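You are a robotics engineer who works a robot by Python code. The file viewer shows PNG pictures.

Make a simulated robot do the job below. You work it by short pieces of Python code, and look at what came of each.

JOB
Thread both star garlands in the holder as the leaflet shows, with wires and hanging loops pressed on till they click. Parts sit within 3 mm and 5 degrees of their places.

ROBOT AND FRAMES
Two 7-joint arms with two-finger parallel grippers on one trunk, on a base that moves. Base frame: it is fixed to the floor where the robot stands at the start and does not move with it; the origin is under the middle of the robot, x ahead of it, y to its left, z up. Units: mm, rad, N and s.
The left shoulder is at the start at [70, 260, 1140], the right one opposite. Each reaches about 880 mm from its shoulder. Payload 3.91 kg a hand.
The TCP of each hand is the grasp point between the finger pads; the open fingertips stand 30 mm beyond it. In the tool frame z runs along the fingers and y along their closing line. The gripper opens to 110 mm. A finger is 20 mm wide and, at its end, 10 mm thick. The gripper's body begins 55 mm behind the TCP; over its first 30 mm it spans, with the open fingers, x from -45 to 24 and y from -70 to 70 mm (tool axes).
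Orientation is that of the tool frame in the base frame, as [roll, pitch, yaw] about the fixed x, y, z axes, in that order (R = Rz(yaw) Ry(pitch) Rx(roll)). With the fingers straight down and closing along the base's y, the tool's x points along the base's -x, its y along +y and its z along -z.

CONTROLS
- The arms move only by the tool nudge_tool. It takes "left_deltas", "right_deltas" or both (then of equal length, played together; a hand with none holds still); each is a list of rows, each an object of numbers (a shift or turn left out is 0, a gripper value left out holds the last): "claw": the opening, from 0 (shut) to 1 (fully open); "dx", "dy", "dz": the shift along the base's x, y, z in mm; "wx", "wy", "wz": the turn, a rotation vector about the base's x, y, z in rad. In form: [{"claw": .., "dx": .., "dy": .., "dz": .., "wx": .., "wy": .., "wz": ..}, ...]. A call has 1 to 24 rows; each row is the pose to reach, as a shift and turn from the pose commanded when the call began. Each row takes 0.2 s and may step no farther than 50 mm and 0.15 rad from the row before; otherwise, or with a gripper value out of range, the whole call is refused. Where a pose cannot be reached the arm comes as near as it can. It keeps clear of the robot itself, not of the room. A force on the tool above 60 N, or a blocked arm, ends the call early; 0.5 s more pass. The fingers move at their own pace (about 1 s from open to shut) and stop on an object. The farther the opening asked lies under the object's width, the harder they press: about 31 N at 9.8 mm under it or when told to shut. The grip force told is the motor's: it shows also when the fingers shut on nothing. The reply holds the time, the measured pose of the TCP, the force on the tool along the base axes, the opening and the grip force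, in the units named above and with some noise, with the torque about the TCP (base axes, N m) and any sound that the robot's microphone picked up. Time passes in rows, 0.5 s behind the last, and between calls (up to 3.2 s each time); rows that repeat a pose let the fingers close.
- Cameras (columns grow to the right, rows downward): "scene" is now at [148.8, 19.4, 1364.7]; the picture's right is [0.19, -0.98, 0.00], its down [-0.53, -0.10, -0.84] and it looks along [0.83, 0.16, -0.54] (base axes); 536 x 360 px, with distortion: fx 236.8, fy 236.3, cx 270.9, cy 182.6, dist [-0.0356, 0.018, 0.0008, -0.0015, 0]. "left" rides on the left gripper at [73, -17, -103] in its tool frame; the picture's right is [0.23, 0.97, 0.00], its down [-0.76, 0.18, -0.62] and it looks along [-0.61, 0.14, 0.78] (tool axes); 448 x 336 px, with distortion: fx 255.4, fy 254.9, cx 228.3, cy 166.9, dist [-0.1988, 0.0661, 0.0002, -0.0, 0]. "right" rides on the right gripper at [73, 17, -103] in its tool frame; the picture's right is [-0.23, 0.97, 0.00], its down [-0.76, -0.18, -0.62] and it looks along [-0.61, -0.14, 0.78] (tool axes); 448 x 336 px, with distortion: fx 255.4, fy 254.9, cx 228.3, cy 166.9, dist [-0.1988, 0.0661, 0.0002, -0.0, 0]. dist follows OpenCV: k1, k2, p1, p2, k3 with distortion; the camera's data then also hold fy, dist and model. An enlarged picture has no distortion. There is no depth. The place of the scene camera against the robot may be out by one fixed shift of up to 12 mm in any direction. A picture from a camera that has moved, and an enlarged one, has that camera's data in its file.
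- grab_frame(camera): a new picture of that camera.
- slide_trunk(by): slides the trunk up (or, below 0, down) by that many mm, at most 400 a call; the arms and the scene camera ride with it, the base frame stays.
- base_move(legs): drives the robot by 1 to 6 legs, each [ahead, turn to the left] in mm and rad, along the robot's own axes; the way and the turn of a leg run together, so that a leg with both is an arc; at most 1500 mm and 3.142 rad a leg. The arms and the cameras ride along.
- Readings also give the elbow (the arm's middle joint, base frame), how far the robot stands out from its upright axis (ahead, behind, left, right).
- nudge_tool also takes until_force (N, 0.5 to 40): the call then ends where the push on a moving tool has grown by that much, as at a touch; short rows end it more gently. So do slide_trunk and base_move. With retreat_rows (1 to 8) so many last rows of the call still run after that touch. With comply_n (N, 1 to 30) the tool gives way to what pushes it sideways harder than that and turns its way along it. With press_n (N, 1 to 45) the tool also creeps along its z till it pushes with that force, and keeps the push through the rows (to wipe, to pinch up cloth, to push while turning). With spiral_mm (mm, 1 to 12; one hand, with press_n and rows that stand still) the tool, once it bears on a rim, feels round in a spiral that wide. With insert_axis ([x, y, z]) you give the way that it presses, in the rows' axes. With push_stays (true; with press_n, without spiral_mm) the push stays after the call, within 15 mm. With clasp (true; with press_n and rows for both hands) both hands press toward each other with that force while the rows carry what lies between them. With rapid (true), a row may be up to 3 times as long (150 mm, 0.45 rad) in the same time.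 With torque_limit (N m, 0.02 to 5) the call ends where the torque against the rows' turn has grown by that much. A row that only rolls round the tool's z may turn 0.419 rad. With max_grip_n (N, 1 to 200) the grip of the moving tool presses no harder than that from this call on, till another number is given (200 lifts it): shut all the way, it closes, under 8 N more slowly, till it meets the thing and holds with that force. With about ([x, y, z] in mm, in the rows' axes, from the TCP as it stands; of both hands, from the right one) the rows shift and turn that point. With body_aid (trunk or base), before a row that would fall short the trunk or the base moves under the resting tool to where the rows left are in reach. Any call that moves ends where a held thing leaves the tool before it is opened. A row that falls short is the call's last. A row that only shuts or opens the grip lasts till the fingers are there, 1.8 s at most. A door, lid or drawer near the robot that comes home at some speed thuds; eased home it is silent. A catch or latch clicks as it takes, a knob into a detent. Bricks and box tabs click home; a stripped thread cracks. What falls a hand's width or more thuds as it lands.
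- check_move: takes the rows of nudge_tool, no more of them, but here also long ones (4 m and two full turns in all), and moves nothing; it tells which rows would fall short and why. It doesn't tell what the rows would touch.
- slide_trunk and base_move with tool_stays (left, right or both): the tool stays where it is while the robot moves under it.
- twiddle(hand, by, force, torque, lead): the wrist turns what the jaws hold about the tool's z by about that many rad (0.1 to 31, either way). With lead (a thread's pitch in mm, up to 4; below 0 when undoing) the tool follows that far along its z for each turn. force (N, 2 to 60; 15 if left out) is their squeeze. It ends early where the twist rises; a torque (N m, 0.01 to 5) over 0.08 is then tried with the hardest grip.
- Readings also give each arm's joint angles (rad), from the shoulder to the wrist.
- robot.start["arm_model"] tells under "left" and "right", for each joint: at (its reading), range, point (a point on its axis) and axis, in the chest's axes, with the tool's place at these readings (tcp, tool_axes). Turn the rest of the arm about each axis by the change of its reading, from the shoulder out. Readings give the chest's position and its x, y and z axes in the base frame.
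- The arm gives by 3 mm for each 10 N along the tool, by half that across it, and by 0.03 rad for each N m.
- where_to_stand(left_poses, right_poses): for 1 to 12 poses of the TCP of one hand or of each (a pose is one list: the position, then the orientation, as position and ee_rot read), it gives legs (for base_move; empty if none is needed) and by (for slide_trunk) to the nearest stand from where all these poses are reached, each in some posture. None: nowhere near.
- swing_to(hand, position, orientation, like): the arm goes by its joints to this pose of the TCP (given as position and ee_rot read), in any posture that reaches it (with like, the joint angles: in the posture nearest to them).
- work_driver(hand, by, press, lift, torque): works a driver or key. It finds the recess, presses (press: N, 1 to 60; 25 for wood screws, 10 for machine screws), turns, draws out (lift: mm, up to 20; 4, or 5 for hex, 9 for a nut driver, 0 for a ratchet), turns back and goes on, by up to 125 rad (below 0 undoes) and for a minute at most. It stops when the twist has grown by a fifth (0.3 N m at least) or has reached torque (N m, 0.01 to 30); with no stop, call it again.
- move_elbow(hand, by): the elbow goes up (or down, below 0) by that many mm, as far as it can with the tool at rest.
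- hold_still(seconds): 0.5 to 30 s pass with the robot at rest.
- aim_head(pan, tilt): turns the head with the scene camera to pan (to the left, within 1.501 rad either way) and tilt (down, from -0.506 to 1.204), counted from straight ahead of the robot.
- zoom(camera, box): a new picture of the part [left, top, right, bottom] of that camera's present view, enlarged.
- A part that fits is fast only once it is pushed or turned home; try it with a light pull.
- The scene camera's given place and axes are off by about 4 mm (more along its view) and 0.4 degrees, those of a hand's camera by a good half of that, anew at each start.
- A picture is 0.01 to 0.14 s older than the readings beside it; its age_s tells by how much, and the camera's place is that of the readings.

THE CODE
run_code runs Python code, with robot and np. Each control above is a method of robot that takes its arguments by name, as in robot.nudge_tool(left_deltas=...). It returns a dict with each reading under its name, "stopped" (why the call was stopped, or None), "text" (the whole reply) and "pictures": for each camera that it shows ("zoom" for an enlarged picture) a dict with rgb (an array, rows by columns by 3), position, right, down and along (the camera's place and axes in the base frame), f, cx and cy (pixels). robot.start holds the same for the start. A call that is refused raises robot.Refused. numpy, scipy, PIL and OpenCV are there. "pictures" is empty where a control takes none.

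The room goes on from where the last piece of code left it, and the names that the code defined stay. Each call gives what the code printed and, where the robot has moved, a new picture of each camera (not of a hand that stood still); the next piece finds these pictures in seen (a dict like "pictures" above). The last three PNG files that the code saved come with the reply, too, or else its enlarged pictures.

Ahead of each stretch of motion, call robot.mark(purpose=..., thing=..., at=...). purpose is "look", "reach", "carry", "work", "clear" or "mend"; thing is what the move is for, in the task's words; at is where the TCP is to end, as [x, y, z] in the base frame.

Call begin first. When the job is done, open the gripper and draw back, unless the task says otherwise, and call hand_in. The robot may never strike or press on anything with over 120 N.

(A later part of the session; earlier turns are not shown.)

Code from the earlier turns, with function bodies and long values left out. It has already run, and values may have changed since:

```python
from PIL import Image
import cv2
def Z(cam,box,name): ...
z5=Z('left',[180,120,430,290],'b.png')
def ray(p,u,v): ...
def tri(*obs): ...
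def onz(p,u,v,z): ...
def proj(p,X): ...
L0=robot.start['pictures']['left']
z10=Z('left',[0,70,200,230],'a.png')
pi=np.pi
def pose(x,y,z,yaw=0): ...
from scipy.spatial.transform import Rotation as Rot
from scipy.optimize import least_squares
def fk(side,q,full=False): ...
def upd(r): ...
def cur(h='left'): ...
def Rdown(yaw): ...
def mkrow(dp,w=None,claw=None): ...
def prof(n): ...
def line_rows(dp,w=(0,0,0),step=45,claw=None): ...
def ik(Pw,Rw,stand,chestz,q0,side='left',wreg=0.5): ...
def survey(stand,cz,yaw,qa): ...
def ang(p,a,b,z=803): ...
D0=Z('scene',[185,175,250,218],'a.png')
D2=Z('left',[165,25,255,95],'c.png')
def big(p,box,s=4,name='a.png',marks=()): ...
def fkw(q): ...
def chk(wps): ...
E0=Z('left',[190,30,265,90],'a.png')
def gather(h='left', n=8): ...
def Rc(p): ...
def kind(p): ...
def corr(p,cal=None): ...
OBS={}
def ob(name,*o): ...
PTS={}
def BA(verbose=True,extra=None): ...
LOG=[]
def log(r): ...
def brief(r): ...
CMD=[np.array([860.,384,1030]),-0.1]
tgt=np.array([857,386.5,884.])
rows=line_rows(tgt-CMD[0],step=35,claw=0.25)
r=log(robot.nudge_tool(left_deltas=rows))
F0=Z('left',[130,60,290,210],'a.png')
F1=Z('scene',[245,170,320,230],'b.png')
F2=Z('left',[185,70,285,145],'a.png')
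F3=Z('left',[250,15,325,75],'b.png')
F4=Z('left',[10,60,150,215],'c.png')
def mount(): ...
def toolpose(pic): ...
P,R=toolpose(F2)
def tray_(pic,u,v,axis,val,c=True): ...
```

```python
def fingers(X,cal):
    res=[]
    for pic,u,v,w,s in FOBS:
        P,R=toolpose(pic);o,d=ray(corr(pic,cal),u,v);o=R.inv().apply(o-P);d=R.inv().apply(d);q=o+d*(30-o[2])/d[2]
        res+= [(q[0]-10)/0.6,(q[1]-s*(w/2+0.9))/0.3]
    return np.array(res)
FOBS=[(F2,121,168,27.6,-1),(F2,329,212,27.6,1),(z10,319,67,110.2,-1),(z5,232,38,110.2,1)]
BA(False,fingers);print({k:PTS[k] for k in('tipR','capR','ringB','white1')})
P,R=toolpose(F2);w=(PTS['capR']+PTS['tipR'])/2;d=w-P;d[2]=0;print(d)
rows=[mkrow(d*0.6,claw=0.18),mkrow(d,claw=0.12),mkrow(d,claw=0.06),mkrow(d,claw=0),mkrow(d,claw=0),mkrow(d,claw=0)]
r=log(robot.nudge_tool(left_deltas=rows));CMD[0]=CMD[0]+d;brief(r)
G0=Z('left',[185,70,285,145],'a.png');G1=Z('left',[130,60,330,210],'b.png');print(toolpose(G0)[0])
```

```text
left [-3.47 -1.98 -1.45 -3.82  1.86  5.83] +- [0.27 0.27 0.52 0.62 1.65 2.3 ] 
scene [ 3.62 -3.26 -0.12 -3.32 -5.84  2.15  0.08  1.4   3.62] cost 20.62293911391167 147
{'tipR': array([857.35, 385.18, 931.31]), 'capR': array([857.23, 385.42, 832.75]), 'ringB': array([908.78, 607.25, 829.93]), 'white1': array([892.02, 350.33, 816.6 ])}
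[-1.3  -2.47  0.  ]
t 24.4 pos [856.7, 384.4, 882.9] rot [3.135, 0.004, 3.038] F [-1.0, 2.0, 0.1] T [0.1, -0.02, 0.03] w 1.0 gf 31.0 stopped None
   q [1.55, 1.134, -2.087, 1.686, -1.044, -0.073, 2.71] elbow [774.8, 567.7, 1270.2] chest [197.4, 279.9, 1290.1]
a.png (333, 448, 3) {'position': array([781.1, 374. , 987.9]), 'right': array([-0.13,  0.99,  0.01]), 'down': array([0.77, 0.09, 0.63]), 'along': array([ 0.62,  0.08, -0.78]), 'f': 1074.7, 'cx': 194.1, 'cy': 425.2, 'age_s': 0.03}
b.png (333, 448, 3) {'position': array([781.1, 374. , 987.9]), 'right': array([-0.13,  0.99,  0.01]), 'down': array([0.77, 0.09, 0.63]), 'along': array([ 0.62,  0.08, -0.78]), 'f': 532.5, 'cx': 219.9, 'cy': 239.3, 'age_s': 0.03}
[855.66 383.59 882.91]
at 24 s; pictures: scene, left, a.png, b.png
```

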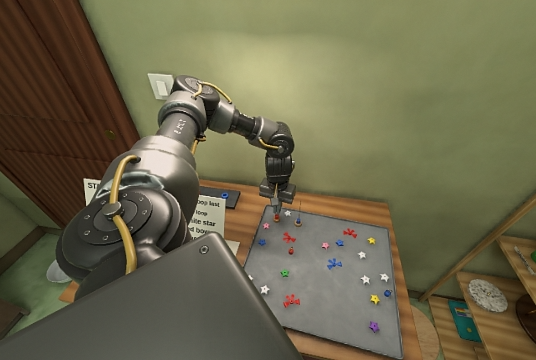

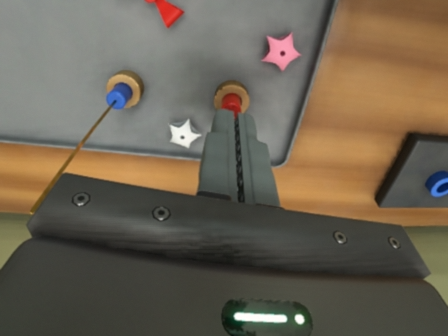

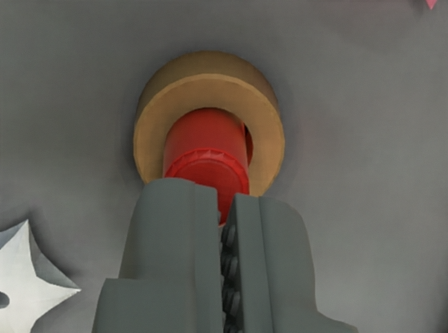

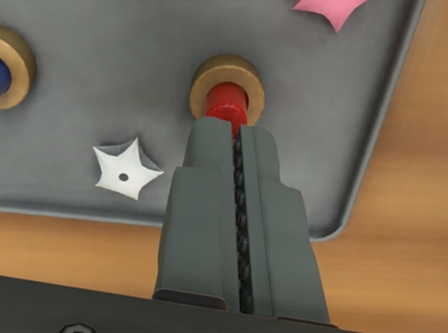

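```python
PTS['ringR']=onz(corr(D0),92,133.5,PTS['ringB'][2]);print(PTS['ringR'])
def curve(wps,rad=40):
    wps=[np.array(w,float) for w in wps];pts=[wps[0]]
    for i in range(1,len(wps)-1):
        a,b,c=wps[i-1:i+2];l1=np.linalg.norm(b-a);l2=np.linalg.norm(c-b)
        rr=rad[i-1] if hasattr(rad,'__len__') else rad
        r1=min(rr,l1*(0.6 if i==1 else 0.5));r2=min(rr*1.5,l2*(0.6 if i==len(wps)-2 else 0.5))
        s=b+(a-b)*r1/l1;e=b+(c-b)*r2/l2
        for t in np.linspace(0,1,20): pts.append((1-t)**2*s+2*t*(1-t)*b+t*t*e)
    pts.append(wps[-1]);pts=np.array(pts)
    S=np.r_[0,np.cumsum(np.linalg.norm(np.diff(pts,axis=0),axis=1))]
    return pts,S
def steps(L,vmax=46,a0=9,a1=(0.6,2.5,7,14,23,34)):
    # row lengths: ramp up, cruise, long ease-out so that the arm has settled at the end
    for n in range(2,200):
        up=a0*np.arange(1,n+1)**1.15;dn=np.array([a1[i] if i<len(a1) else vmax for i in range(n)])[::-1]
        v=np.minimum(np.minimum(up,dn),vmax)
        if v.sum()>=L: return v*L/v.sum()
def plan(wps,yaw=None,claw=None,rad=40,vmax=46,a0=9,yawspan=(0.1,0.9),clawspan=(0.1,0.7),**k):
    p0,y0=CMD[0],CMD[1];yaw=y0 if yaw is None else yaw
    pts,S=curve([p0]+list(wps),rad);L=S[-1]
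    while True:
        v=steps(L,vmax,a0,**k);s=np.cumsum(v);n=len(s)
        fr=np.arange(1,n+1)/n
        u=np.clip((fr-yawspan[0])/(yawspan[1]-yawspan[0]),0,1);u=0.7*u+0.3*(3*u*u-2*u**3)
        if np.abs(np.diff(np.r_[0,u])).max()*abs(yaw-y0)<=0.145: break
        vmax*=0.93
    Ps=np.stack([np.interp(s,S,pts[:,i]) for i in range(3)],1);Ys=y0+(yaw-y0)*u
    Cs=[None]*n
    if claw is not None:
        c0=CLAW[0];cu=np.clip((fr-clawspan[0])/(clawspan[1]-clawspan[0]),0,1)
        Cs=[(claw if x>0 else None) for x in cu]
    return Ps,Ys,Cs
CLAW=[0.0]
def play(Ps,Ys,Cs,**kw):
    i=0
    while i<len(Ps):
        j=min(len(Ps),i+24)
        rows=[mkrow(Ps[k]-CMD[0],[0,0,Ys[k]-CMD[1]],Cs[k]) for k in range(i,j)]
        r=robot.nudge_tool(left_deltas=rows,**kw);upd(r)
        if r['stopped']:
            log(r);brief(r);print('STOPPED');return r
        CMD[0]=Ps[j-1].copy();CMD[1]=float(Ys[j-1]);i=j
    for c in Cs:
        if c is not None: CLAW[0]=c
    log(r);brief(r);print('   rows',len(Ps),'cmd',CMD[0],round(CMD[1],3),'tool',LOGpose()[0],LOGpose()[1].as_euler('xyz').round(4).tolist());return r
def LOGpose():
    t,Rm=mount();R=Rot.from_matrix(LOG[-1][3])*Rm.inv();return LOG[-1][2]-R.apply(t),R
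def go(wps,yaw=None,claw=None,kw={},**k): return play(*plan(wps,yaw,claw,**k),**kw)
x,y,_=PTS['ringR']
robot.mark(purpose='carry',thing='red wire',at=[float(x),float(y),921])
r=go([(857,385.4,940),(x,y,940),(x,y,921)],yaw=0,rad=[25,12],a0=6,yawspan=(0.25,0.8))
H0=Z('left',[185,65,285,140],'a.png');H1=Z('scene',[180,165,240,205],'b.png')
```

```text
[900.91 726.84 829.93]
t 28.0 pos [902.3, 727.5, 921.3] rot [-3.14, -0.002, 3.141] F [-0.1, 0.2, 0.2] T [0.0, 0.01, -0.02] w 1.0 gf 31.4 stopped None
   q [1.536, 1.583, -2.028, 1.058, -1.136, 0.236, 1.803] elbow [679.5, 708.3, 1273.9] chest [197.4, 279.7, 1290.1]
   rows 16 cmd [900.91 726.84 921.  ] 0.0 tool [902.34 725.58 921.75] [-3.14, -0.0013, -3.1415]
a.png (333, 448, 3) {'position': array([ 829.5,  708.9, 1027.2]), 'right': array([-0.23,  0.97, -0.  ]), 'down': array([0.76, 0.18, 0.62]), 'along': array([ 0.61,  0.14, -0.78]), 'f': 1068.2, 'cx': 194.4, 'cy': 445.7, 'age_s': 0.03}
b.png (357, 536, 3) {'position': array([ 325. ,  270.6, 1497.1]), 'right': array([ 0.24, -0.97,  0.  ]), 'down': array([-0.66, -0.17, -0.73]), 'along': array([ 0.71,  0.18, -0.68]), 'f': 2104.0, 'cx': 810.2, 'cy': 157.3, 'age_s': 0.041}
at 28 s; pictures: scene, left, a.png, b.png
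```

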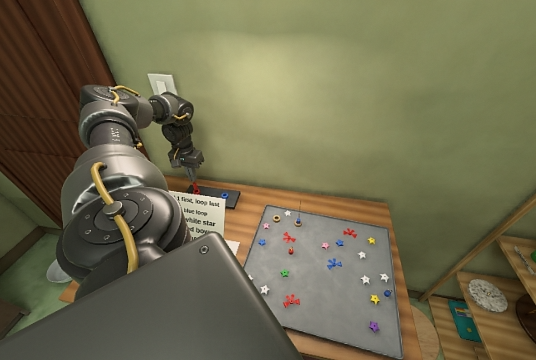

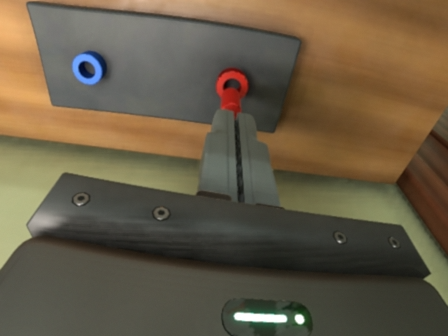

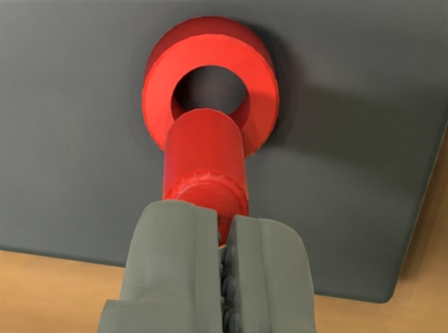

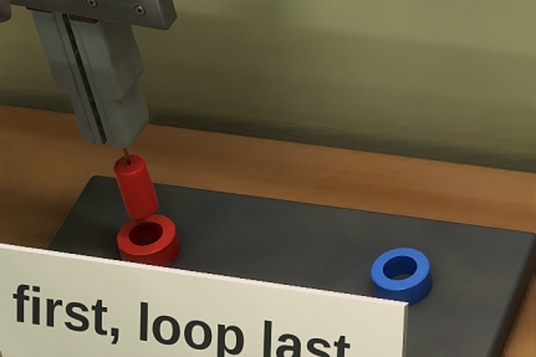

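```python
print('seen',toolpose(seen['left'])[0],'H0',toolpose(H0)[0])
for i in range(3):
    g=robot.grab_frame(camera='left');P,R=toolpose(g['pictures']['left']);print(g.get('t'),P,R.as_euler('xyz').round(4).tolist())
H2=robot.zoom(camera='left',box=[195,62,270,118])['pictures']['zoom']
H3=robot.zoom(camera='left',box=[55,40,130,96])['pictures']['zoom']
big(H2,(110,0,340,333),3,'a.png');big(H3,(80,40,330,290),3,'b.png');print(toolpose(H2)[0],H2['f'])
```

```text
seen [902.34 725.58 921.75] H0 [902.34 725.58 921.75]
None [902.34 725.58 921.75] [-3.14, -0.0013, -3.1415]
None [902.34 725.58 921.75] [-3.14, -0.0013, -3.1415]
None [902.34 725.58 921.75] [-3.14, -0.0013, -3.1415]
[902.34 725.58 921.75] 1416.2
at 28 s; pictures: a.png, b.png
```

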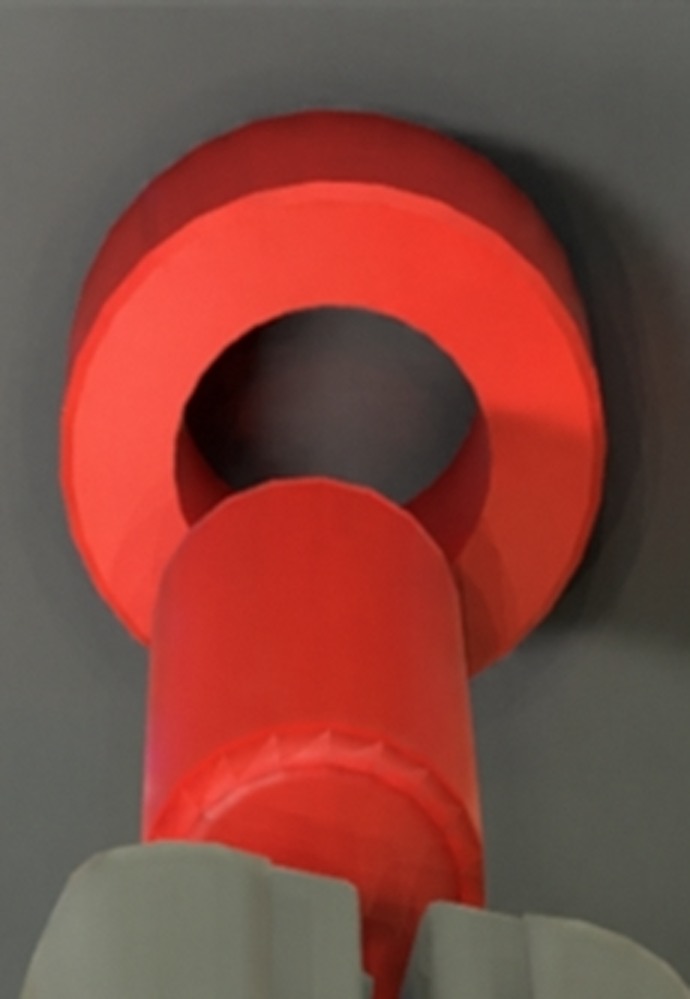

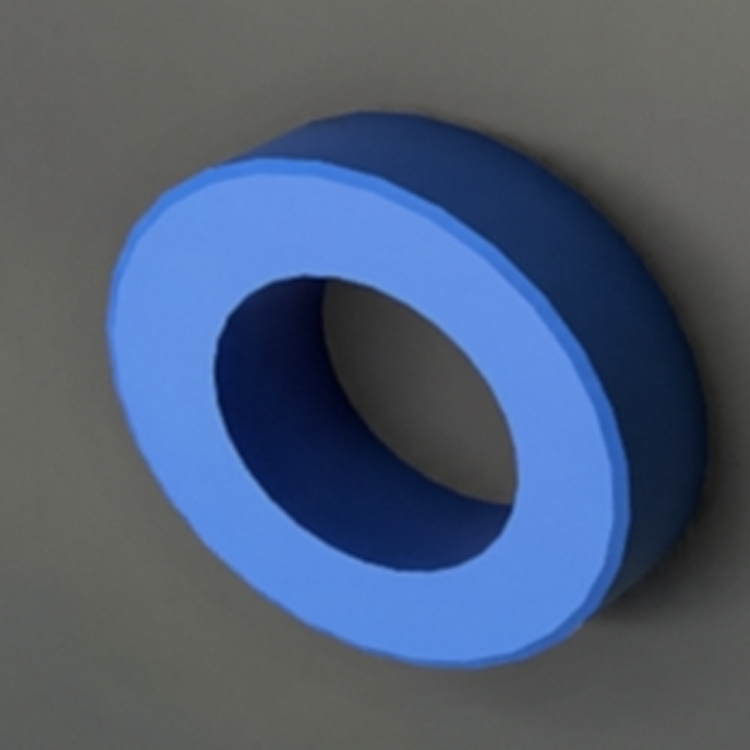

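```python
for i in range(4):
    r=robot.hold_still(seconds=0.5);g=robot.grab_frame(camera='left');P,R=toolpose(g['pictures']['left'])
    print(r['t'],r['left_position'],r['left_ee_rot'],P,R.as_euler('xyz').round(4).tolist(),r['left_wrist_force'])
    log(r)
H4=robot.zoom(camera='left',box=[195,62,270,118])['pictures']['zoom']
a=cv2.cvtColor(H2['rgb'],cv2.COLOR_RGB2GRAY).astype(np.float32)[10:150,120:330];b=cv2.cvtColor(H4['rgb'],cv2.COLOR_RGB2GRAY).astype(np.float32)[10:150,120:330]
print(cv2.phaseCorrelate(a,b))
```

```text
28.5 [902.3, 727.6, 921.0] [-3.14, -0.002, 3.141] [902.23 725.81 921.55] [-3.1402, -0.0014, -3.1414] [0.3, -0.4, -0.2]
29.0 [902.3, 727.6, 921.1] [-3.14, -0.002, 3.141] [902.36 725.95 921.48] [-3.1401, -0.0014, 3.1416] [0.1, -0.4, -0.5]
29.5 [902.3, 727.6, 921.1] [-3.14, -0.002, 3.141] [902.35 726.26 921.43] [-3.1401, -0.0014, -3.1416] [-0.9, 0.0, -0.1]
30.1 [902.3, 727.6, 921.1] [-3.14, -0.002, 3.141] [902.24 726.41 921.4 ] [-3.1401, -0.0015, 3.1415] [-0.3, 0.3, -0.4]
((-0.8244877687550058, 0.07459514352703422), 0.9887007156026707)
at 30 s; pictures: scene, 104_zoom.png
```

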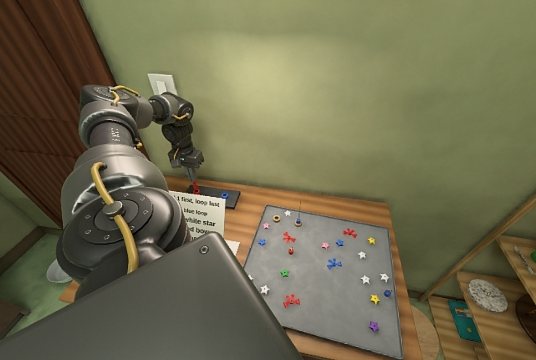

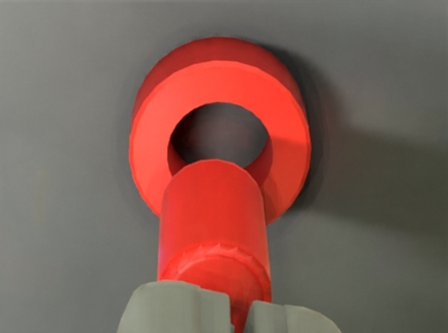

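```python
from scipy.ndimage import map_coordinates,gaussian_filter
def fit_circle(pic,c,z,r,angs,dr=1.0,fixr=False,chan=None,sign=0,it=3,ret=False):
    im=np.stack([gaussian_filter(pic['rgb'][...,k].astype(float),0.8) for k in range(3)],-1)
    if chan is not None: im=(im@np.array(chan,float))[...,None]
    c=np.array(c[:2],float)
    for _ in range(it):
        E=[];rr=r+np.linspace(-dr,dr,61)
        for a in angs:
            d=np.array([np.cos(a),np.sin(a)]);uv=proj(pic,np.c_[c+np.outer(rr,d),np.full(len(rr),z)])
            if uv.min()<1 or uv[:,0].max()>im.shape[1]-2 or uv[:,1].max()>im.shape[0]-2: continue
            v=np.stack([map_coordinates(im[...,k],[uv[:,1],uv[:,0]],order=1) for k in range(im.shape[2])],1)
            g=np.gradient(gaussian_filter(v,(1.5,0)),axis=0)
            g=np.linalg.norm(g,axis=1) if sign==0 else sign*g[:,0]
            i=np.argmax(g[2:-2])+2;E.append(c+rr[i]*d)
        E=np.array(E)
        s=least_squares(lambda x:np.linalg.norm(E-x[:2],axis=1)-(r if fixr else x[2]),[c[0],c[1],r],loss='cauchy',f_scale=0.08)
        c=s.x[:2];r=r if fixr else s.x[2];dr=max(dr*0.7,0.35)
    out=(np.r_[c,z],r,float(np.median(np.abs(s.fun))))
    return out+(E,) if ret else out
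def draw(pic,circs=(),pts=(),box=None,s=3,name='a.png'):
    h,w=pic['rgb'].shape[:2];box=box or (0,0,w,h);l,t=box[:2];im=big(pic,box,s,None)
    T=lambda uv:(int(round((uv[0]-l+.5)*s-.5)),int(round((uv[1]-t+.5)*s-.5)))
    for C,r in circs:
        for a in np.linspace(0,2*pi,36,endpoint=False): cv2.circle(im,T(proj(pic,C+r*np.array([np.cos(a),np.sin(a),0]))),1,(0,255,0),-1)
    for X in pts: cv2.drawMarker(im,T(proj(pic,X)),(0,255,255),cv2.MARKER_CROSS,10,1)
    if name: Image.fromarray(im).save(name)
    return im
c2=corr(H2);c3=corr(H3);A_=lambda a,b,n=40:np.radians(np.linspace(a,b,n))
c0=onz(c2,221,150,830)
ri=fit_circle(c2,c0,830,7.4,A_(75,300));ro=fit_circle(c2,c0,830,12.5,A_(65,310));print(ri,ro)
c0=onz(c3,202,181,830);bi=fit_circle(c3,c0,830,7.4,A_(0,360));print(bi)
print('plug top/bottom from scene',[ (lambda o,d:o+d*np.linalg.norm(np.array([902.3,726])-o[:2])/np.linalg.norm(d[:2]))(*ray(corr(H1),*uv)) for uv in ((129,162.5),(141.5,210),(146,233))])
for L in (24,26,28):
    zb=921.75-49.7-L
    pb=fit_circle(c2,onz(c2,213,208,zb),zb,7,A_(125,262),chan=(1,-1,0) ,sign=0,dr=0.8);print(L,pb, pb[0]-ri[0])
draw(c2,[ri[:2],ro[:2],pb[:2]],box=(110,0,340,333));
```

```text
(array([900.57, 725.56, 830.  ]), np.float64(7.507313740650565), 0.016670009451204226) (array([900.33, 725.48, 830.  ]), np.float64(12.884899400748012), 0.01774713813394424)
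(array([908.23, 606.38, 830.  ]), np.float64(7.489458838579408), 0.017353623963102027)
plug top/bottom from scene [array([902.83, 725.33, 872.33]), array([902.23, 726.09, 843.5 ]), array([901.53, 726.97, 829.37])]
24 (array([901.3 , 724.23, 848.05]), np.float64(6.792401152108949), 0.03186760079365092) [ 0.73 -1.33 18.05]
26 (array([902.11, 724.44, 846.05]), np.float64(6.8604971995360655), 0.03268817790588585) [ 1.54 -1.12 16.05]
28 (array([902.93, 724.66, 844.05]), np.float64(6.939054602721973), 0.035497289824107714) [ 2.36 -0.9  14.05]
at 30 s; pictures: a.png
```

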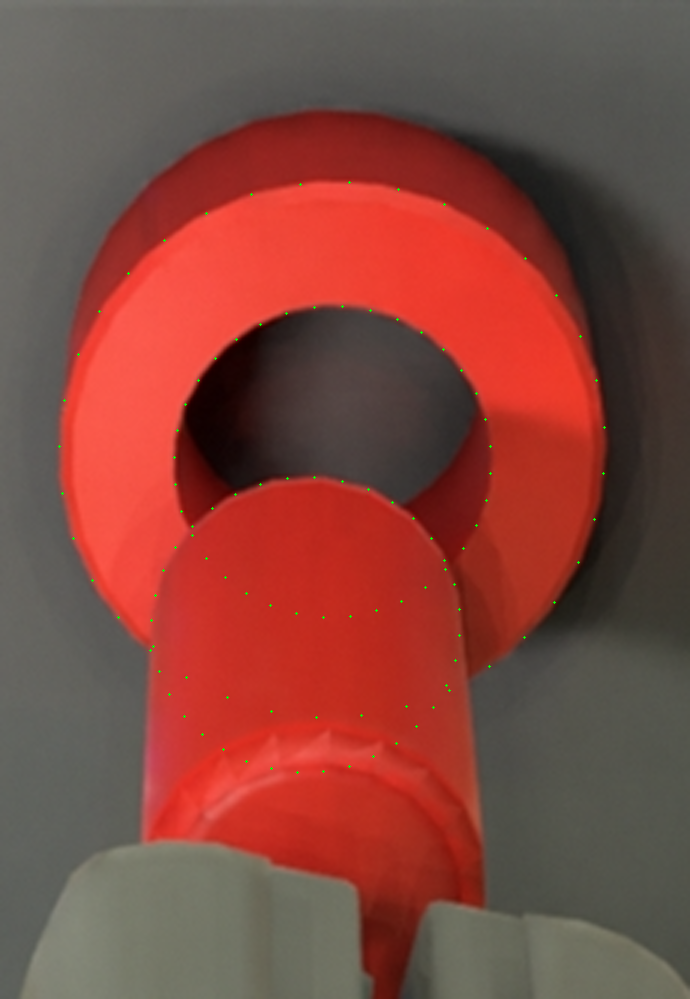

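```python
pt=fit_circle(c2,(902.5,725),871.2,6.9,A_(120,255),dr=0.7,fixr=True,chan=(1,0,0),sign=-1);print(pt)
pt2=fit_circle(c2,(902.5,725),872.2,5.8,A_(130,250),dr=0.7,chan=(1,1,1),sign=1);print(pt2)
draw(c2,[pt[:2],pt2[:2]],box=(130,130,300,333),s=4);
H5=robot.zoom(camera='scene',box=[186,178,206,198])['pictures']['zoom'];c5=corr(H5);print(H5['f'])
draw(c5,[(ri[0],7.5),(ri[0],13),(np.array([902.9,724.7,844]),7),(np.array([902.9,724.9,871.5]),7)],s=2,name='b.png');
```

```text
(array([902.07, 724.57, 871.2 ]), 6.9, 0.03576857614669793)
(array([901.55, 724.86, 872.2 ]), np.float64(5.027920319426737), 0.05825004109186427)
3599.4
at 30 s; pictures: a.png, b.png
```

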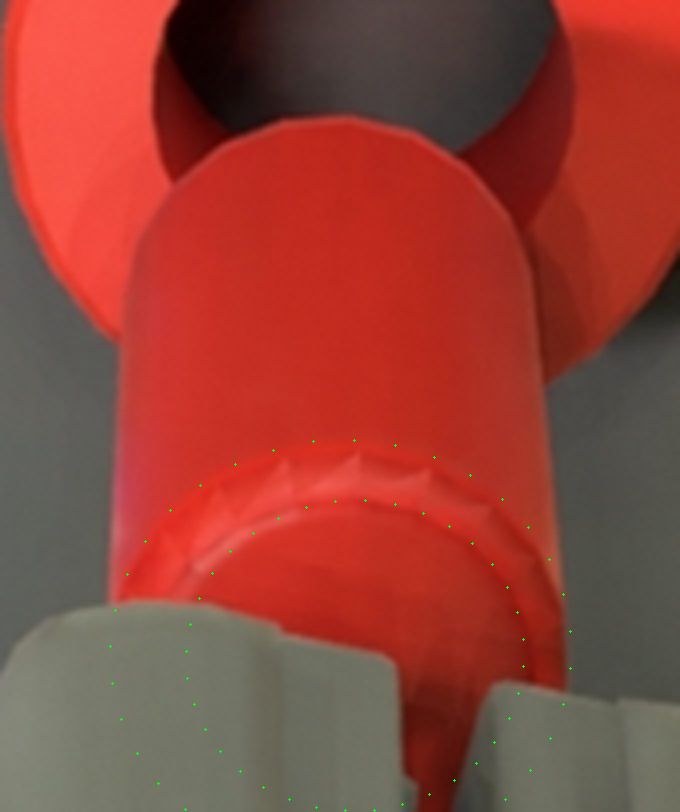

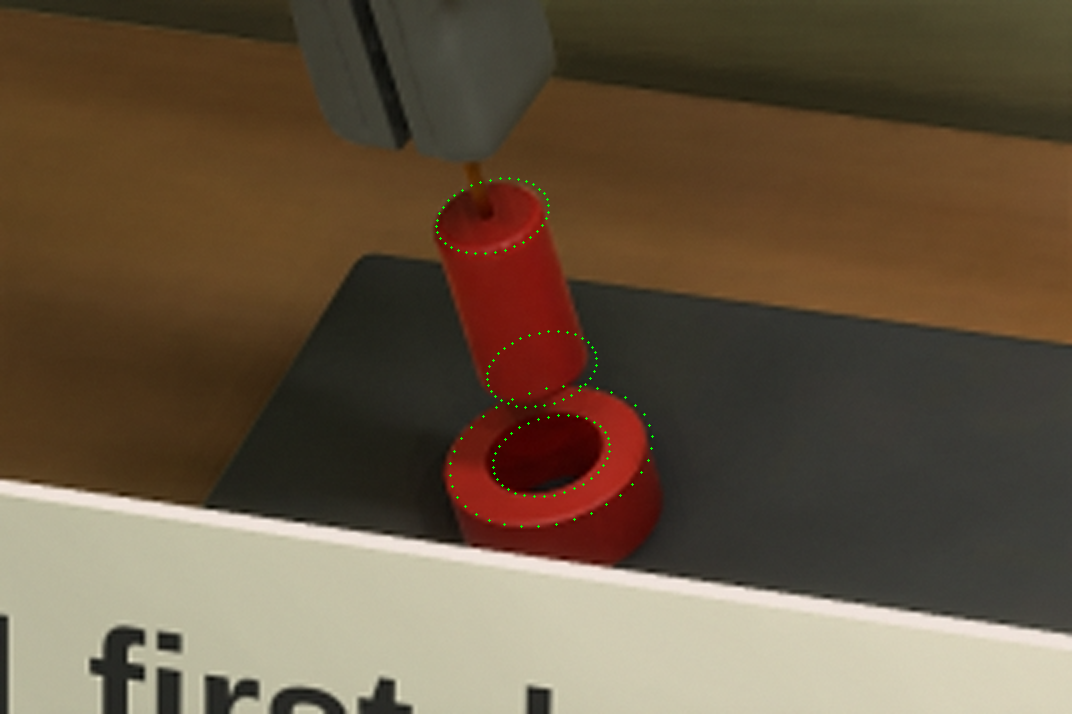

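```python
robot.mark(purpose='work',thing='red wire into the red socket',at=[900,728,896])
d=np.array([-1.6,1.0,0])
rows=[mkrow(d*min(1,(i+1)/2)+[0,0,-z]) for i,z in enumerate([3,7,10,12,14,16,19,22,25,27,29])]
r=log(robot.nudge_tool(left_deltas=rows,until_force=6));brief(r);print(LOGpose()[0])
I0=Z('left',[190,62,280,130],'a.png');I1=Z('scene',[182,174,212,200],'b.png')
```

```text
t 32.9 pos [899.8, 728.0, 895.4] rot [-3.141, -0.001, 3.141] F [0.4, 0.0, -0.7] T [0.06, -0.08, -0.01] w 1.0 gf 30.9 stopped stopped in row 11 (left hand): the force on the tool changed by as much as was asked; the commanded pose now lies on the row's line, as far along as the tool got
   q [1.452, 1.555, -2.082, 1.059, -1.005, 0.291, 1.866] elbow [687.7, 702.0, 1273.2] chest [197.0, 279.7, 1290.0]
   >> heard: snap
   >> stopped in row 11 (left hand): the force on the tool changed by as much as was asked; the commanded pose now lies on the row's line, as far along as the tool got
[899.53 728.27 895.11]
a.png (333, 448, 3) {'position': array([ 826.7,  710.6, 1000.7]), 'right': array([-0.23,  0.97,  0.  ]), 'down': array([0.76, 0.18, 0.62]), 'along': array([ 0.6 ,  0.14, -0.78]), 'f': 1170.7, 'cx': 191.3, 'cy': 503.1, 'age_s': 0.03}
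b.png (357, 536, 3) {'position': array([ 324.4,  270.7, 1497.1]), 'right': array([ 0.24, -0.97,  0.  ]), 'down': array([-0.66, -0.17, -0.73]), 'along': array([ 0.71,  0.18, -0.68]), 'f': 3240.6, 'cx': 1281.3, 'cy': 118.3, 'age_s': 0.041}
at 33 s; pictures: scene, left, a.png, b.png
```

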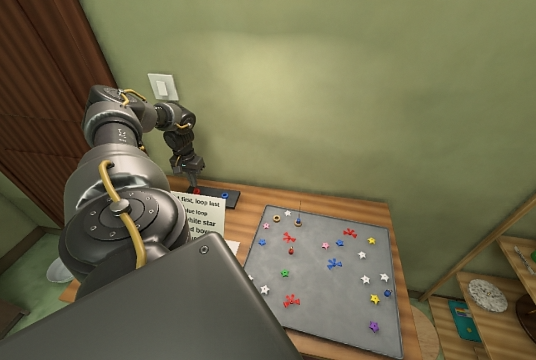

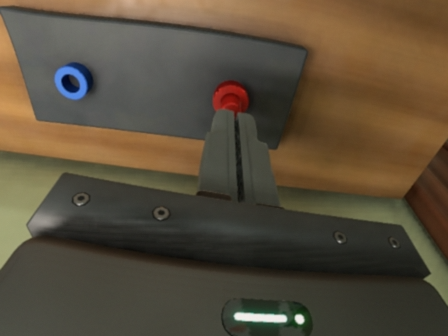

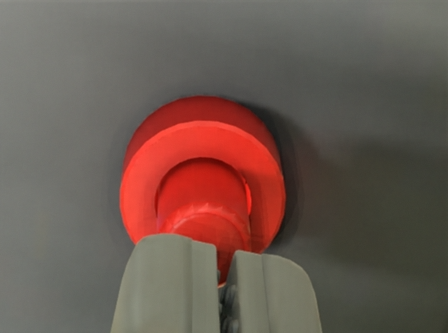

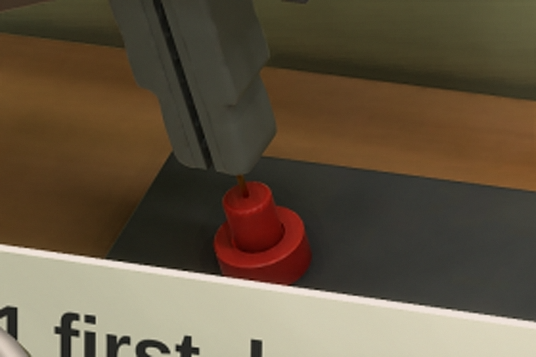

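```python
CMD[0]=np.array([899.31,727.84,895.3])
robot.mark(purpose='work',thing='red wire, light pull check',at=[900,728,897])
rows=[mkrow([0,0,z]) for z in (0.6,1.2,1.8,2.4,3.0)]
r=log(robot.nudge_tool(left_deltas=rows,until_force=3));brief(r);print(LOGpose()[0])
I2=Z('left',[190,62,280,130],'a.png');I3=Z('scene',[182,174,212,200],'b.png')
```

```text
t 34.5 pos [900.0, 727.9, 895.4] rot [-3.141, -0.002, 3.141] F [-2.0, 1.3, 0.2] T [0.04, 0.06, -0.02] w 1.0 gf 30.9 stopped stopped in row 5 (left hand): the force on the tool changed by as much as was asked; the commanded pose now lies on the row's line, as far along as the tool got
   q [1.45, 1.555, -2.08, 1.058, -1.007, 0.293, 1.864] elbow [687.7, 702.0, 1273.2] chest [197.4, 279.8, 1290.2]
   >> stopped in row 5 (left hand): the force on the tool changed by as much as was asked; the commanded pose now lies on the row's line, as far along as the tool got
[899.98 728.08 895.87]
a.png (333, 448, 3) {'position': array([ 827.2,  710.8, 1001.6]), 'right': array([-0.23,  0.97, -0.  ]), 'down': array([0.76, 0.18, 0.62]), 'along': array([ 0.6 ,  0.14, -0.78]), 'f': 1170.7, 'cx': 191.3, 'cy': 503.1, 'age_s': 0.046}
b.png (357, 536, 3) {'position': array([ 324.9,  270.7, 1497.2]), 'right': array([ 0.24, -0.97,  0.  ]), 'down': array([-0.66, -0.17, -0.73]), 'along': array([ 0.71,  0.18, -0.68]), 'f': 3240.6, 'cx': 1281.3, 'cy': 118.3, 'age_s': 0.024}
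at 34 s; pictures: scene, a.png, b.png
```

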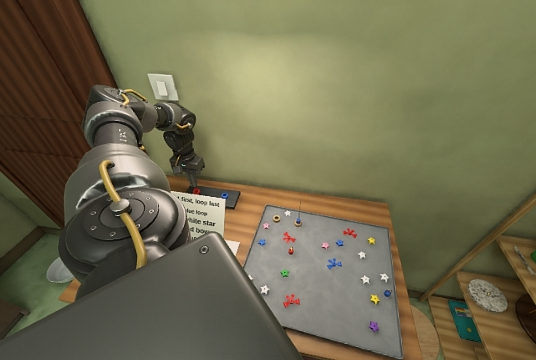

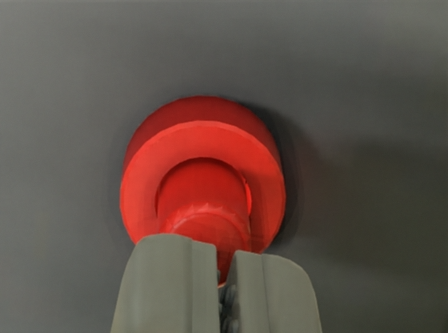

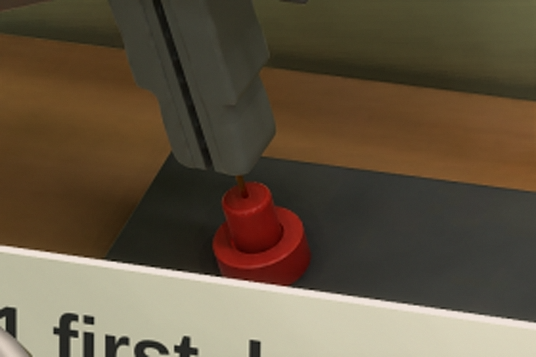

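```python
CMD[0]=np.array([899.31,727.84,895.6])
robot.mark(purpose='clear',thing='red wire',at=[899,728,990])
Ps,Ys,Cs=plan([(899.3,727.8,1000),(856.6,305.6,1000),(856.6,305.6,884.5)],yaw=-0.3,rad=[25,25],a0=10,yawspan=(0.25,0.7))
Ps=np.vstack([CMD[0],Ps]);Ys=np.r_[CMD[1],Ys];Cs=[0.2]+Cs
print(np.c_[Ps,Ys].round(1))
```

```text
[[ 899.3  727.8  895.6    0. ]
 [ 899.3  727.8  905.1    0. ]
 [ 899.3  727.8  926.2    0. ]
 [ 899.3  727.8  959.7    0. ]
 [ 897.8  712.7  996.7    0. ]
 [ 893.4  669.6 1000.     0. ]
 [ 889.   626.2 1000.    -0. ]
 [ 884.6  582.7 1000.    -0.1]
 [ 880.2  539.3 1000.    -0.1]
 [ 875.8  495.8 1000.    -0.1]
 [ 871.4  452.4 1000.    -0.2]
 [ 867.1  409.  1000.    -0.2]
 [ 862.7  365.5 1000.    -0.2]
 [ 858.3  322.2  998.7   -0.3]
 [ 856.6  305.6  961.5   -0.3]
 [ 856.6  305.6  929.2   -0.3]
 [ 856.6  305.6  907.4   -0.3]
 [ 856.6  305.6  894.1   -0.3]
 [ 856.6  305.6  887.4   -0.3]
 [ 856.6  305.6  885.1   -0.3]
 [ 856.6  305.6  884.5   -0.3]]
at 34 s; pictures: none, as the robot has not moved
```

```python
def timeparam(pts,S,vmax=235,acc=420,alat=420,vend=None):
    L=S[-1];s=np.linspace(0,L,max(60,int(L*2)));ds=s[1]-s[0]
    Pp=np.stack([np.interp(s,S,pts[:,i]) for i in range(3)],1)
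    Tn=np.gradient(Pp,ds,axis=0);K=np.linalg.norm(np.gradient(gaussian_filter(Tn,(6,0),mode='nearest'),ds,axis=0),axis=1)
    v=np.minimum(vmax,np.sqrt(alat/np.maximum(K,1e-6)));v[0]=1;v[-1]=1
    v=np.minimum(v,4+5.0*(L-s))      # soft landing
    if vend is not None: v=np.where(L-s<vend[0],np.minimum(v,vend[1]),v)
    for i in range(1,len(s)): v[i]=min(v[i],np.sqrt(v[i-1]**2+2*acc*ds))
    for i in range(len(s)-2,-1,-1): v[i]=min(v[i],np.sqrt(v[i+1]**2+2*acc*ds))
    t=np.r_[0,np.cumsum(2*ds/(v[1:]+v[:-1]))]
    n=max(2,int(np.ceil(t[-1]/0.2)));return np.interp(np.arange(1,n+1)/n*t[-1],t,s)
def plan(wps,yaw=None,claw=None,rad=40,vmax=235,yawspan=(0.1,0.9),clawat=0.0,first=None,**k):
    p0,y0=CMD[0],CMD[1];yaw=y0 if yaw is None else yaw
    pts,S=curve([p0]+list(wps),rad);L=S[-1]
    while True:
        s=timeparam(pts,S,vmax,**k);n=len(s);fr=np.arange(1,n+1)/n
        u=np.clip((fr-yawspan[0])/(yawspan[1]-yawspan[0]),0,1);u=0.75*u+0.25*(3*u*u-2*u**3)
        if np.abs(np.diff(np.r_[0,u])).max()*abs(yaw-y0)<=0.147: break
        vmax*=0.93
    Ps=np.stack([np.interp(s,S,pts[:,i]) for i in range(3)],1);Ys=y0+(yaw-y0)*u
    Cs=[(claw if (claw is not None and f>clawat) else None) for f in fr]
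    if first is not None: Ps=np.vstack([p0,Ps]);Ys=np.r_[y0,Ys];Cs=[first]+Cs
    return Ps,Ys,Cs
pl=plan([(899.3,727.8,1005),(856.6,305.6,1005),(856.6,305.6,884.5)],yaw=-0.3,rad=[28,28],yawspan=(0.25,0.7),first=0.24)
print(np.c_[pl[0],pl[1]].round(1))
robot.mark(purpose='reach',thing='blue wire (letting go of the red wire first)',at=[856.6,305.6,884.5])
if len(pl[0])<=24:
    r=play(*pl)
    J0=Z('left',[185,70,285,145],'a.png');J1=Z('scene',[185,170,240,207],'b.png')
```

```text
[[ 899.3  727.8  895.6    0. ]
 [ 899.3  727.8  904.1    0. ]
 [ 899.3  727.8  929.3    0. ]
 [ 899.3  727.8  966.3    0. ]
 [ 899.   724.7  990.1    0. ]
 [ 897.2  707.3 1002.5    0. ]
 [ 893.6  671.5 1005.    -0. ]
 [ 888.9  625.  1005.    -0. ]
 [ 884.2  578.5 1005.    -0.1]
 [ 879.5  531.9 1005.    -0.1]
 [ 874.8  485.3 1005.    -0.2]
 [ 870.1  438.8 1005.    -0.2]
 [ 865.4  392.2 1005.    -0.2]
 [ 861.1  349.8 1005.    -0.3]
 [ 858.4  323.4 1003.3   -0.3]
 [ 857.   309.6  988.7   -0.3]
 [ 856.6  305.6  955.8   -0.3]
 [ 856.6  305.6  918.2   -0.3]
 [ 856.6  305.6  897.    -0.3]
 [ 856.6  305.6  888.6   -0.3]
 [ 856.6  305.6  885.5   -0.3]
 [ 856.6  305.6  884.5   -0.3]]
t 41.1 pos [856.3, 304.6, 912.5] rot [-3.14, 0.002, 2.84] F [-0.2, 0.2, 0.0] T [0.03, 0.03, -0.01] w 26.0 gf 0.1 stopped None
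   q [1.471, 0.997, -1.824, 1.644, -1.236, -0.08, 2.616] elbow [787.2, 516.9, 1259.4] chest [197.7, 280.0, 1289.0]
   >> left hand out of reach, approached as far as the arm can: row 19 (row 19: joint 1, 2, 7 at its end (1 is at the shoulder); short by 15.0 mm and 0.0 rad)
   rows 22 cmd [856.6 305.6 884.5] -0.3 tool [857.07 303.61 912.5 ] [-3.1398, 0.0033, 2.8405]
a.png (333, 448, 3) {'position': array([ 781.9,  308.7, 1017.8]), 'right': array([ 0.07,  1.  , -0.  ]), 'down': array([ 0.78, -0.05,  0.63]), 'along': array([ 0.62, -0.05, -0.78]), 'f': 1074.7, 'cx': 194.1, 'cy': 425.2, 'age_s': 0.036}
b.png (357, 536, 3) {'position': array([ 325. ,  270.4, 1495.9]), 'right': array([ 0.24, -0.97, -0.  ]), 'down': array([-0.66, -0.17, -0.73]), 'along': array([ 0.71,  0.18, -0.68]), 'f': 2275.0, 'cx': 830.1, 'cy': 121.7, 'age_s': 0.014}
at 41 s; pictures: scene, left, a.png, b.png
```

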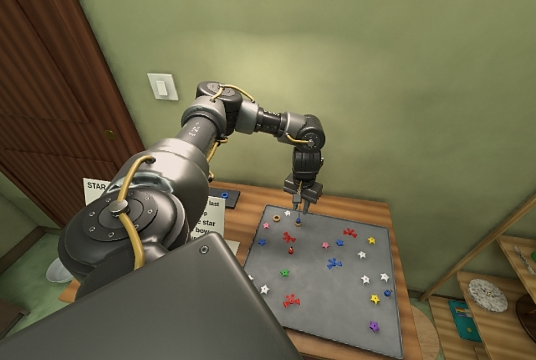

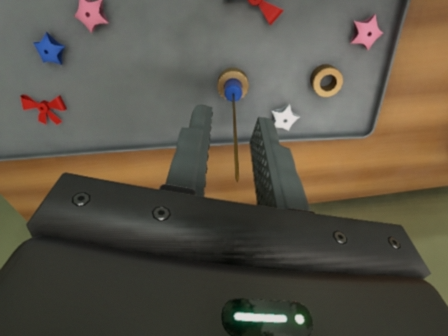

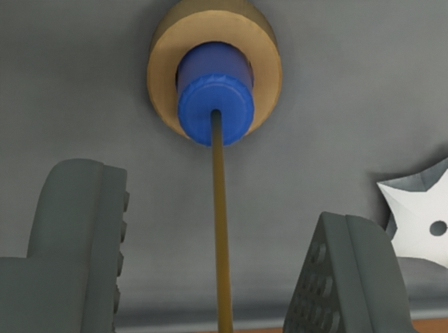

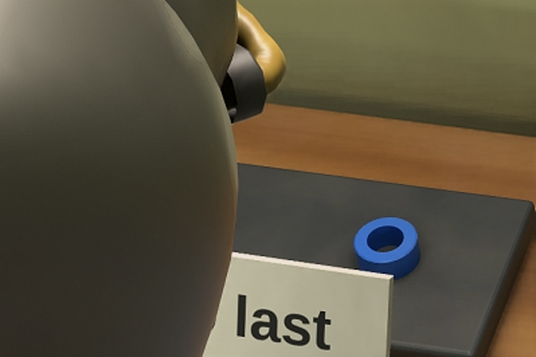

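```python
J2=robot.zoom(camera='left',box=[200,135,275,191])['pictures']['zoom']
P,R=toolpose(J0);cj=corr(J0)
X=onz(cj,216,114,PTS['capB'][2]);print('cap',X,'rel',X-P,'in tool',R.inv().apply(X-P))
big(J2,(140,180,300,333),4,'a.png')
ob('tipB',(seen['left'],236.7,180))
print('tip',onz(corr(seen['left']),236.7,180,931)-P)
OBS['tipB'].pop()
d=np.array([X[0]-P[0],X[1]-P[1],884.5-912.5]);print(d)
rows=[mkrow(d*[min(1,s*2),min(1,s*2),s]) for s in (0.15,0.45,0.75,0.93,0.99,1)]
print(robot.check_move(left_deltas=rows)['text'])
```

```text
cap [856.91 304.06 832.77] rel [ -0.16   0.46 -79.74] in tool [ 0.56  0.53 79.73]
tip [-0.11  0.09 18.5 ]
[ -0.16   0.46 -28.  ]
every row is in reach
at 41 s; pictures: scene, a.png
```

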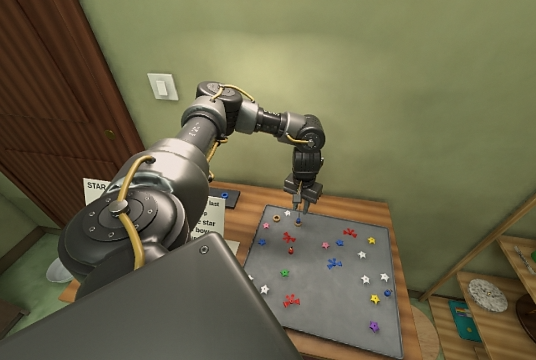

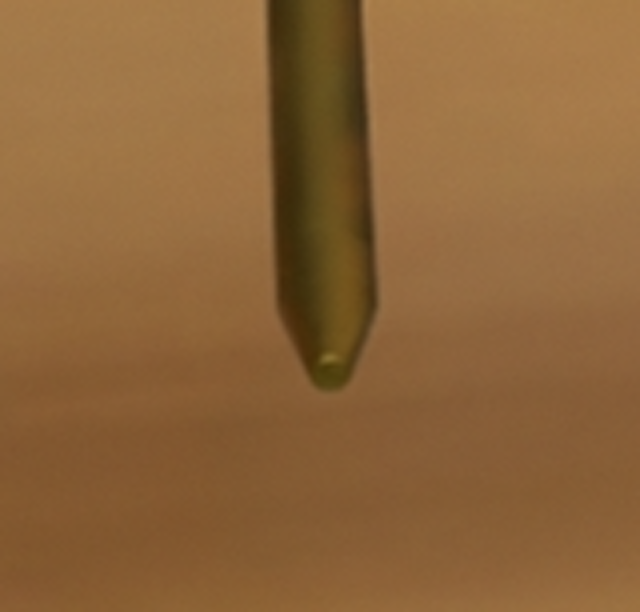

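```python
robot.mark(purpose='reach',thing='blue wire',at=[856.5,305.5,884.5])
rows+= [mkrow(d,claw=0)]
r=log(robot.nudge_tool(left_deltas=rows));brief(r);CLAW[0]=0
CMD[0]=np.array([856.4,305.3,884.5]);print(LOGpose()[0])
K0=Z('left',[185,70,285,145],'a.png')
def rows_of(Ps,Ys,Cs,i=0,j=None,base=None):
    b=base or CMD
    return [mkrow(Ps[k]-b[0],[0,0,Ys[k]-b[1]],Cs[k]) for k in range(i,len(Ps) if j is None else j)]
PTS['ringB']=np.array([908.2,607.3,830])
pl=plan([(856.4,305.3,940),(907.4,607.6,940),(907.4,607.6,917)],yaw=0,rad=[22,12],yawspan=(0.25,0.8))
print(len(pl[0]),robot.check_move(left_deltas=rows_of(*pl))['text'])
```

```text
t 43.2 pos [856.1, 306.3, 885.2] rot [-3.141, 0.002, 2.84] F [-0.1, 0.8, 0.9] T [0.04, -0.01, -0.02] w 1.3 gf 31.4 stopped None
   q [1.408, 0.979, -1.829, 1.597, -1.178, -0.101, 2.585] elbow [787.9, 511.1, 1243.1] chest [197.6, 280.1, 1289.0]
[856.71 304.92 883.89]
a.png (333, 448, 3) {'position': array([781.6, 309.9, 989.1]), 'right': array([ 0.07,  1.  , -0.  ]), 'down': array([ 0.78, -0.05,  0.62]), 'along': array([ 0.62, -0.05, -0.78]), 'f': 1074.7, 'cx': 194.1, 'cy': 425.2, 'age_s': 0.029}
15 every row is in reach
at 43 s; pictures: scene, left, a.png
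```

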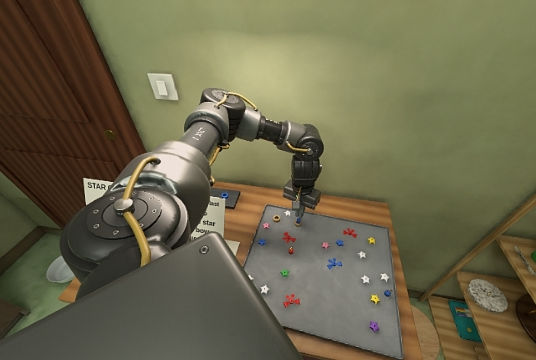

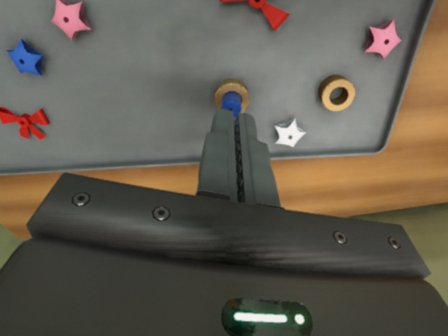

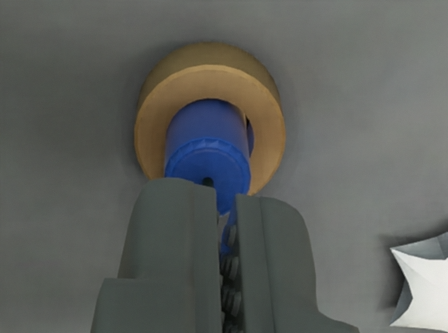

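```python
robot.mark(purpose='carry',thing='blue wire',at=[907.4,607.6,919])
pl=plan([(856.4,305.3,941),(907.4,607.6,941),(907.4,607.6,919)],yaw=0,rad=[22,12],yawspan=(0.25,0.8))
assert 'every row' in robot.check_move(left_deltas=rows_of(*pl))['text']
r=play(*pl)
K1=robot.zoom(camera='left',box=[195,62,270,118])['pictures']['zoom'];c2=corr(K1)
K2=robot.zoom(camera='scene',box=[213,181,233,201])['pictures']['zoom']
P,R=toolpose(K1);dz=P[2]-r['left_position'][2]
ri=fit_circle(c2,(P[0],P[1]),830+dz,7.5,A_(85,295),dr=2.5,it=6);print(ri)
zb=P[2]-52-27
pb=fit_circle(c2,(P[0],P[1]-.5),zb,6.9,A_(125,262),dr=2.0,it=5);print(pb,pb[0]-ri[0])
draw(c2,[ri[:2],pb[:2]],box=(110,0,340,333));
draw(corr(K2),[ri[:2],pb[:2]],s=2,name='b.png');
```

```text
t 46.6 pos [907.0, 608.4, 918.9] rot [-3.14, 0.001, 3.141] F [-0.5, 0.2, 0.2] T [-0.01, 0.03, 0.02] w 1.0 gf 31.0 stopped None
   q [1.436, 1.508, -1.841, 1.351, -1.171, 0.079, 2.136] elbow [702.3, 688.0, 1273.8] chest [197.6, 280.3, 1288.8]
   rows 15 cmd [907.4 607.6 919. ] 0.0 tool [906.61 606.76 917.89] [-3.1402, 0.0007, 3.1401]
(array([908.1 , 606.19, 828.99]), np.float64(7.525379988652741), 0.02569087598327835)
(array([906.16, 604.92, 838.89]), np.float64(6.896503834233098), 0.02678787169085295) [-1.94 -1.27  9.9 ]
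at 47 s; pictures: scene, left, a.png, b.png
```

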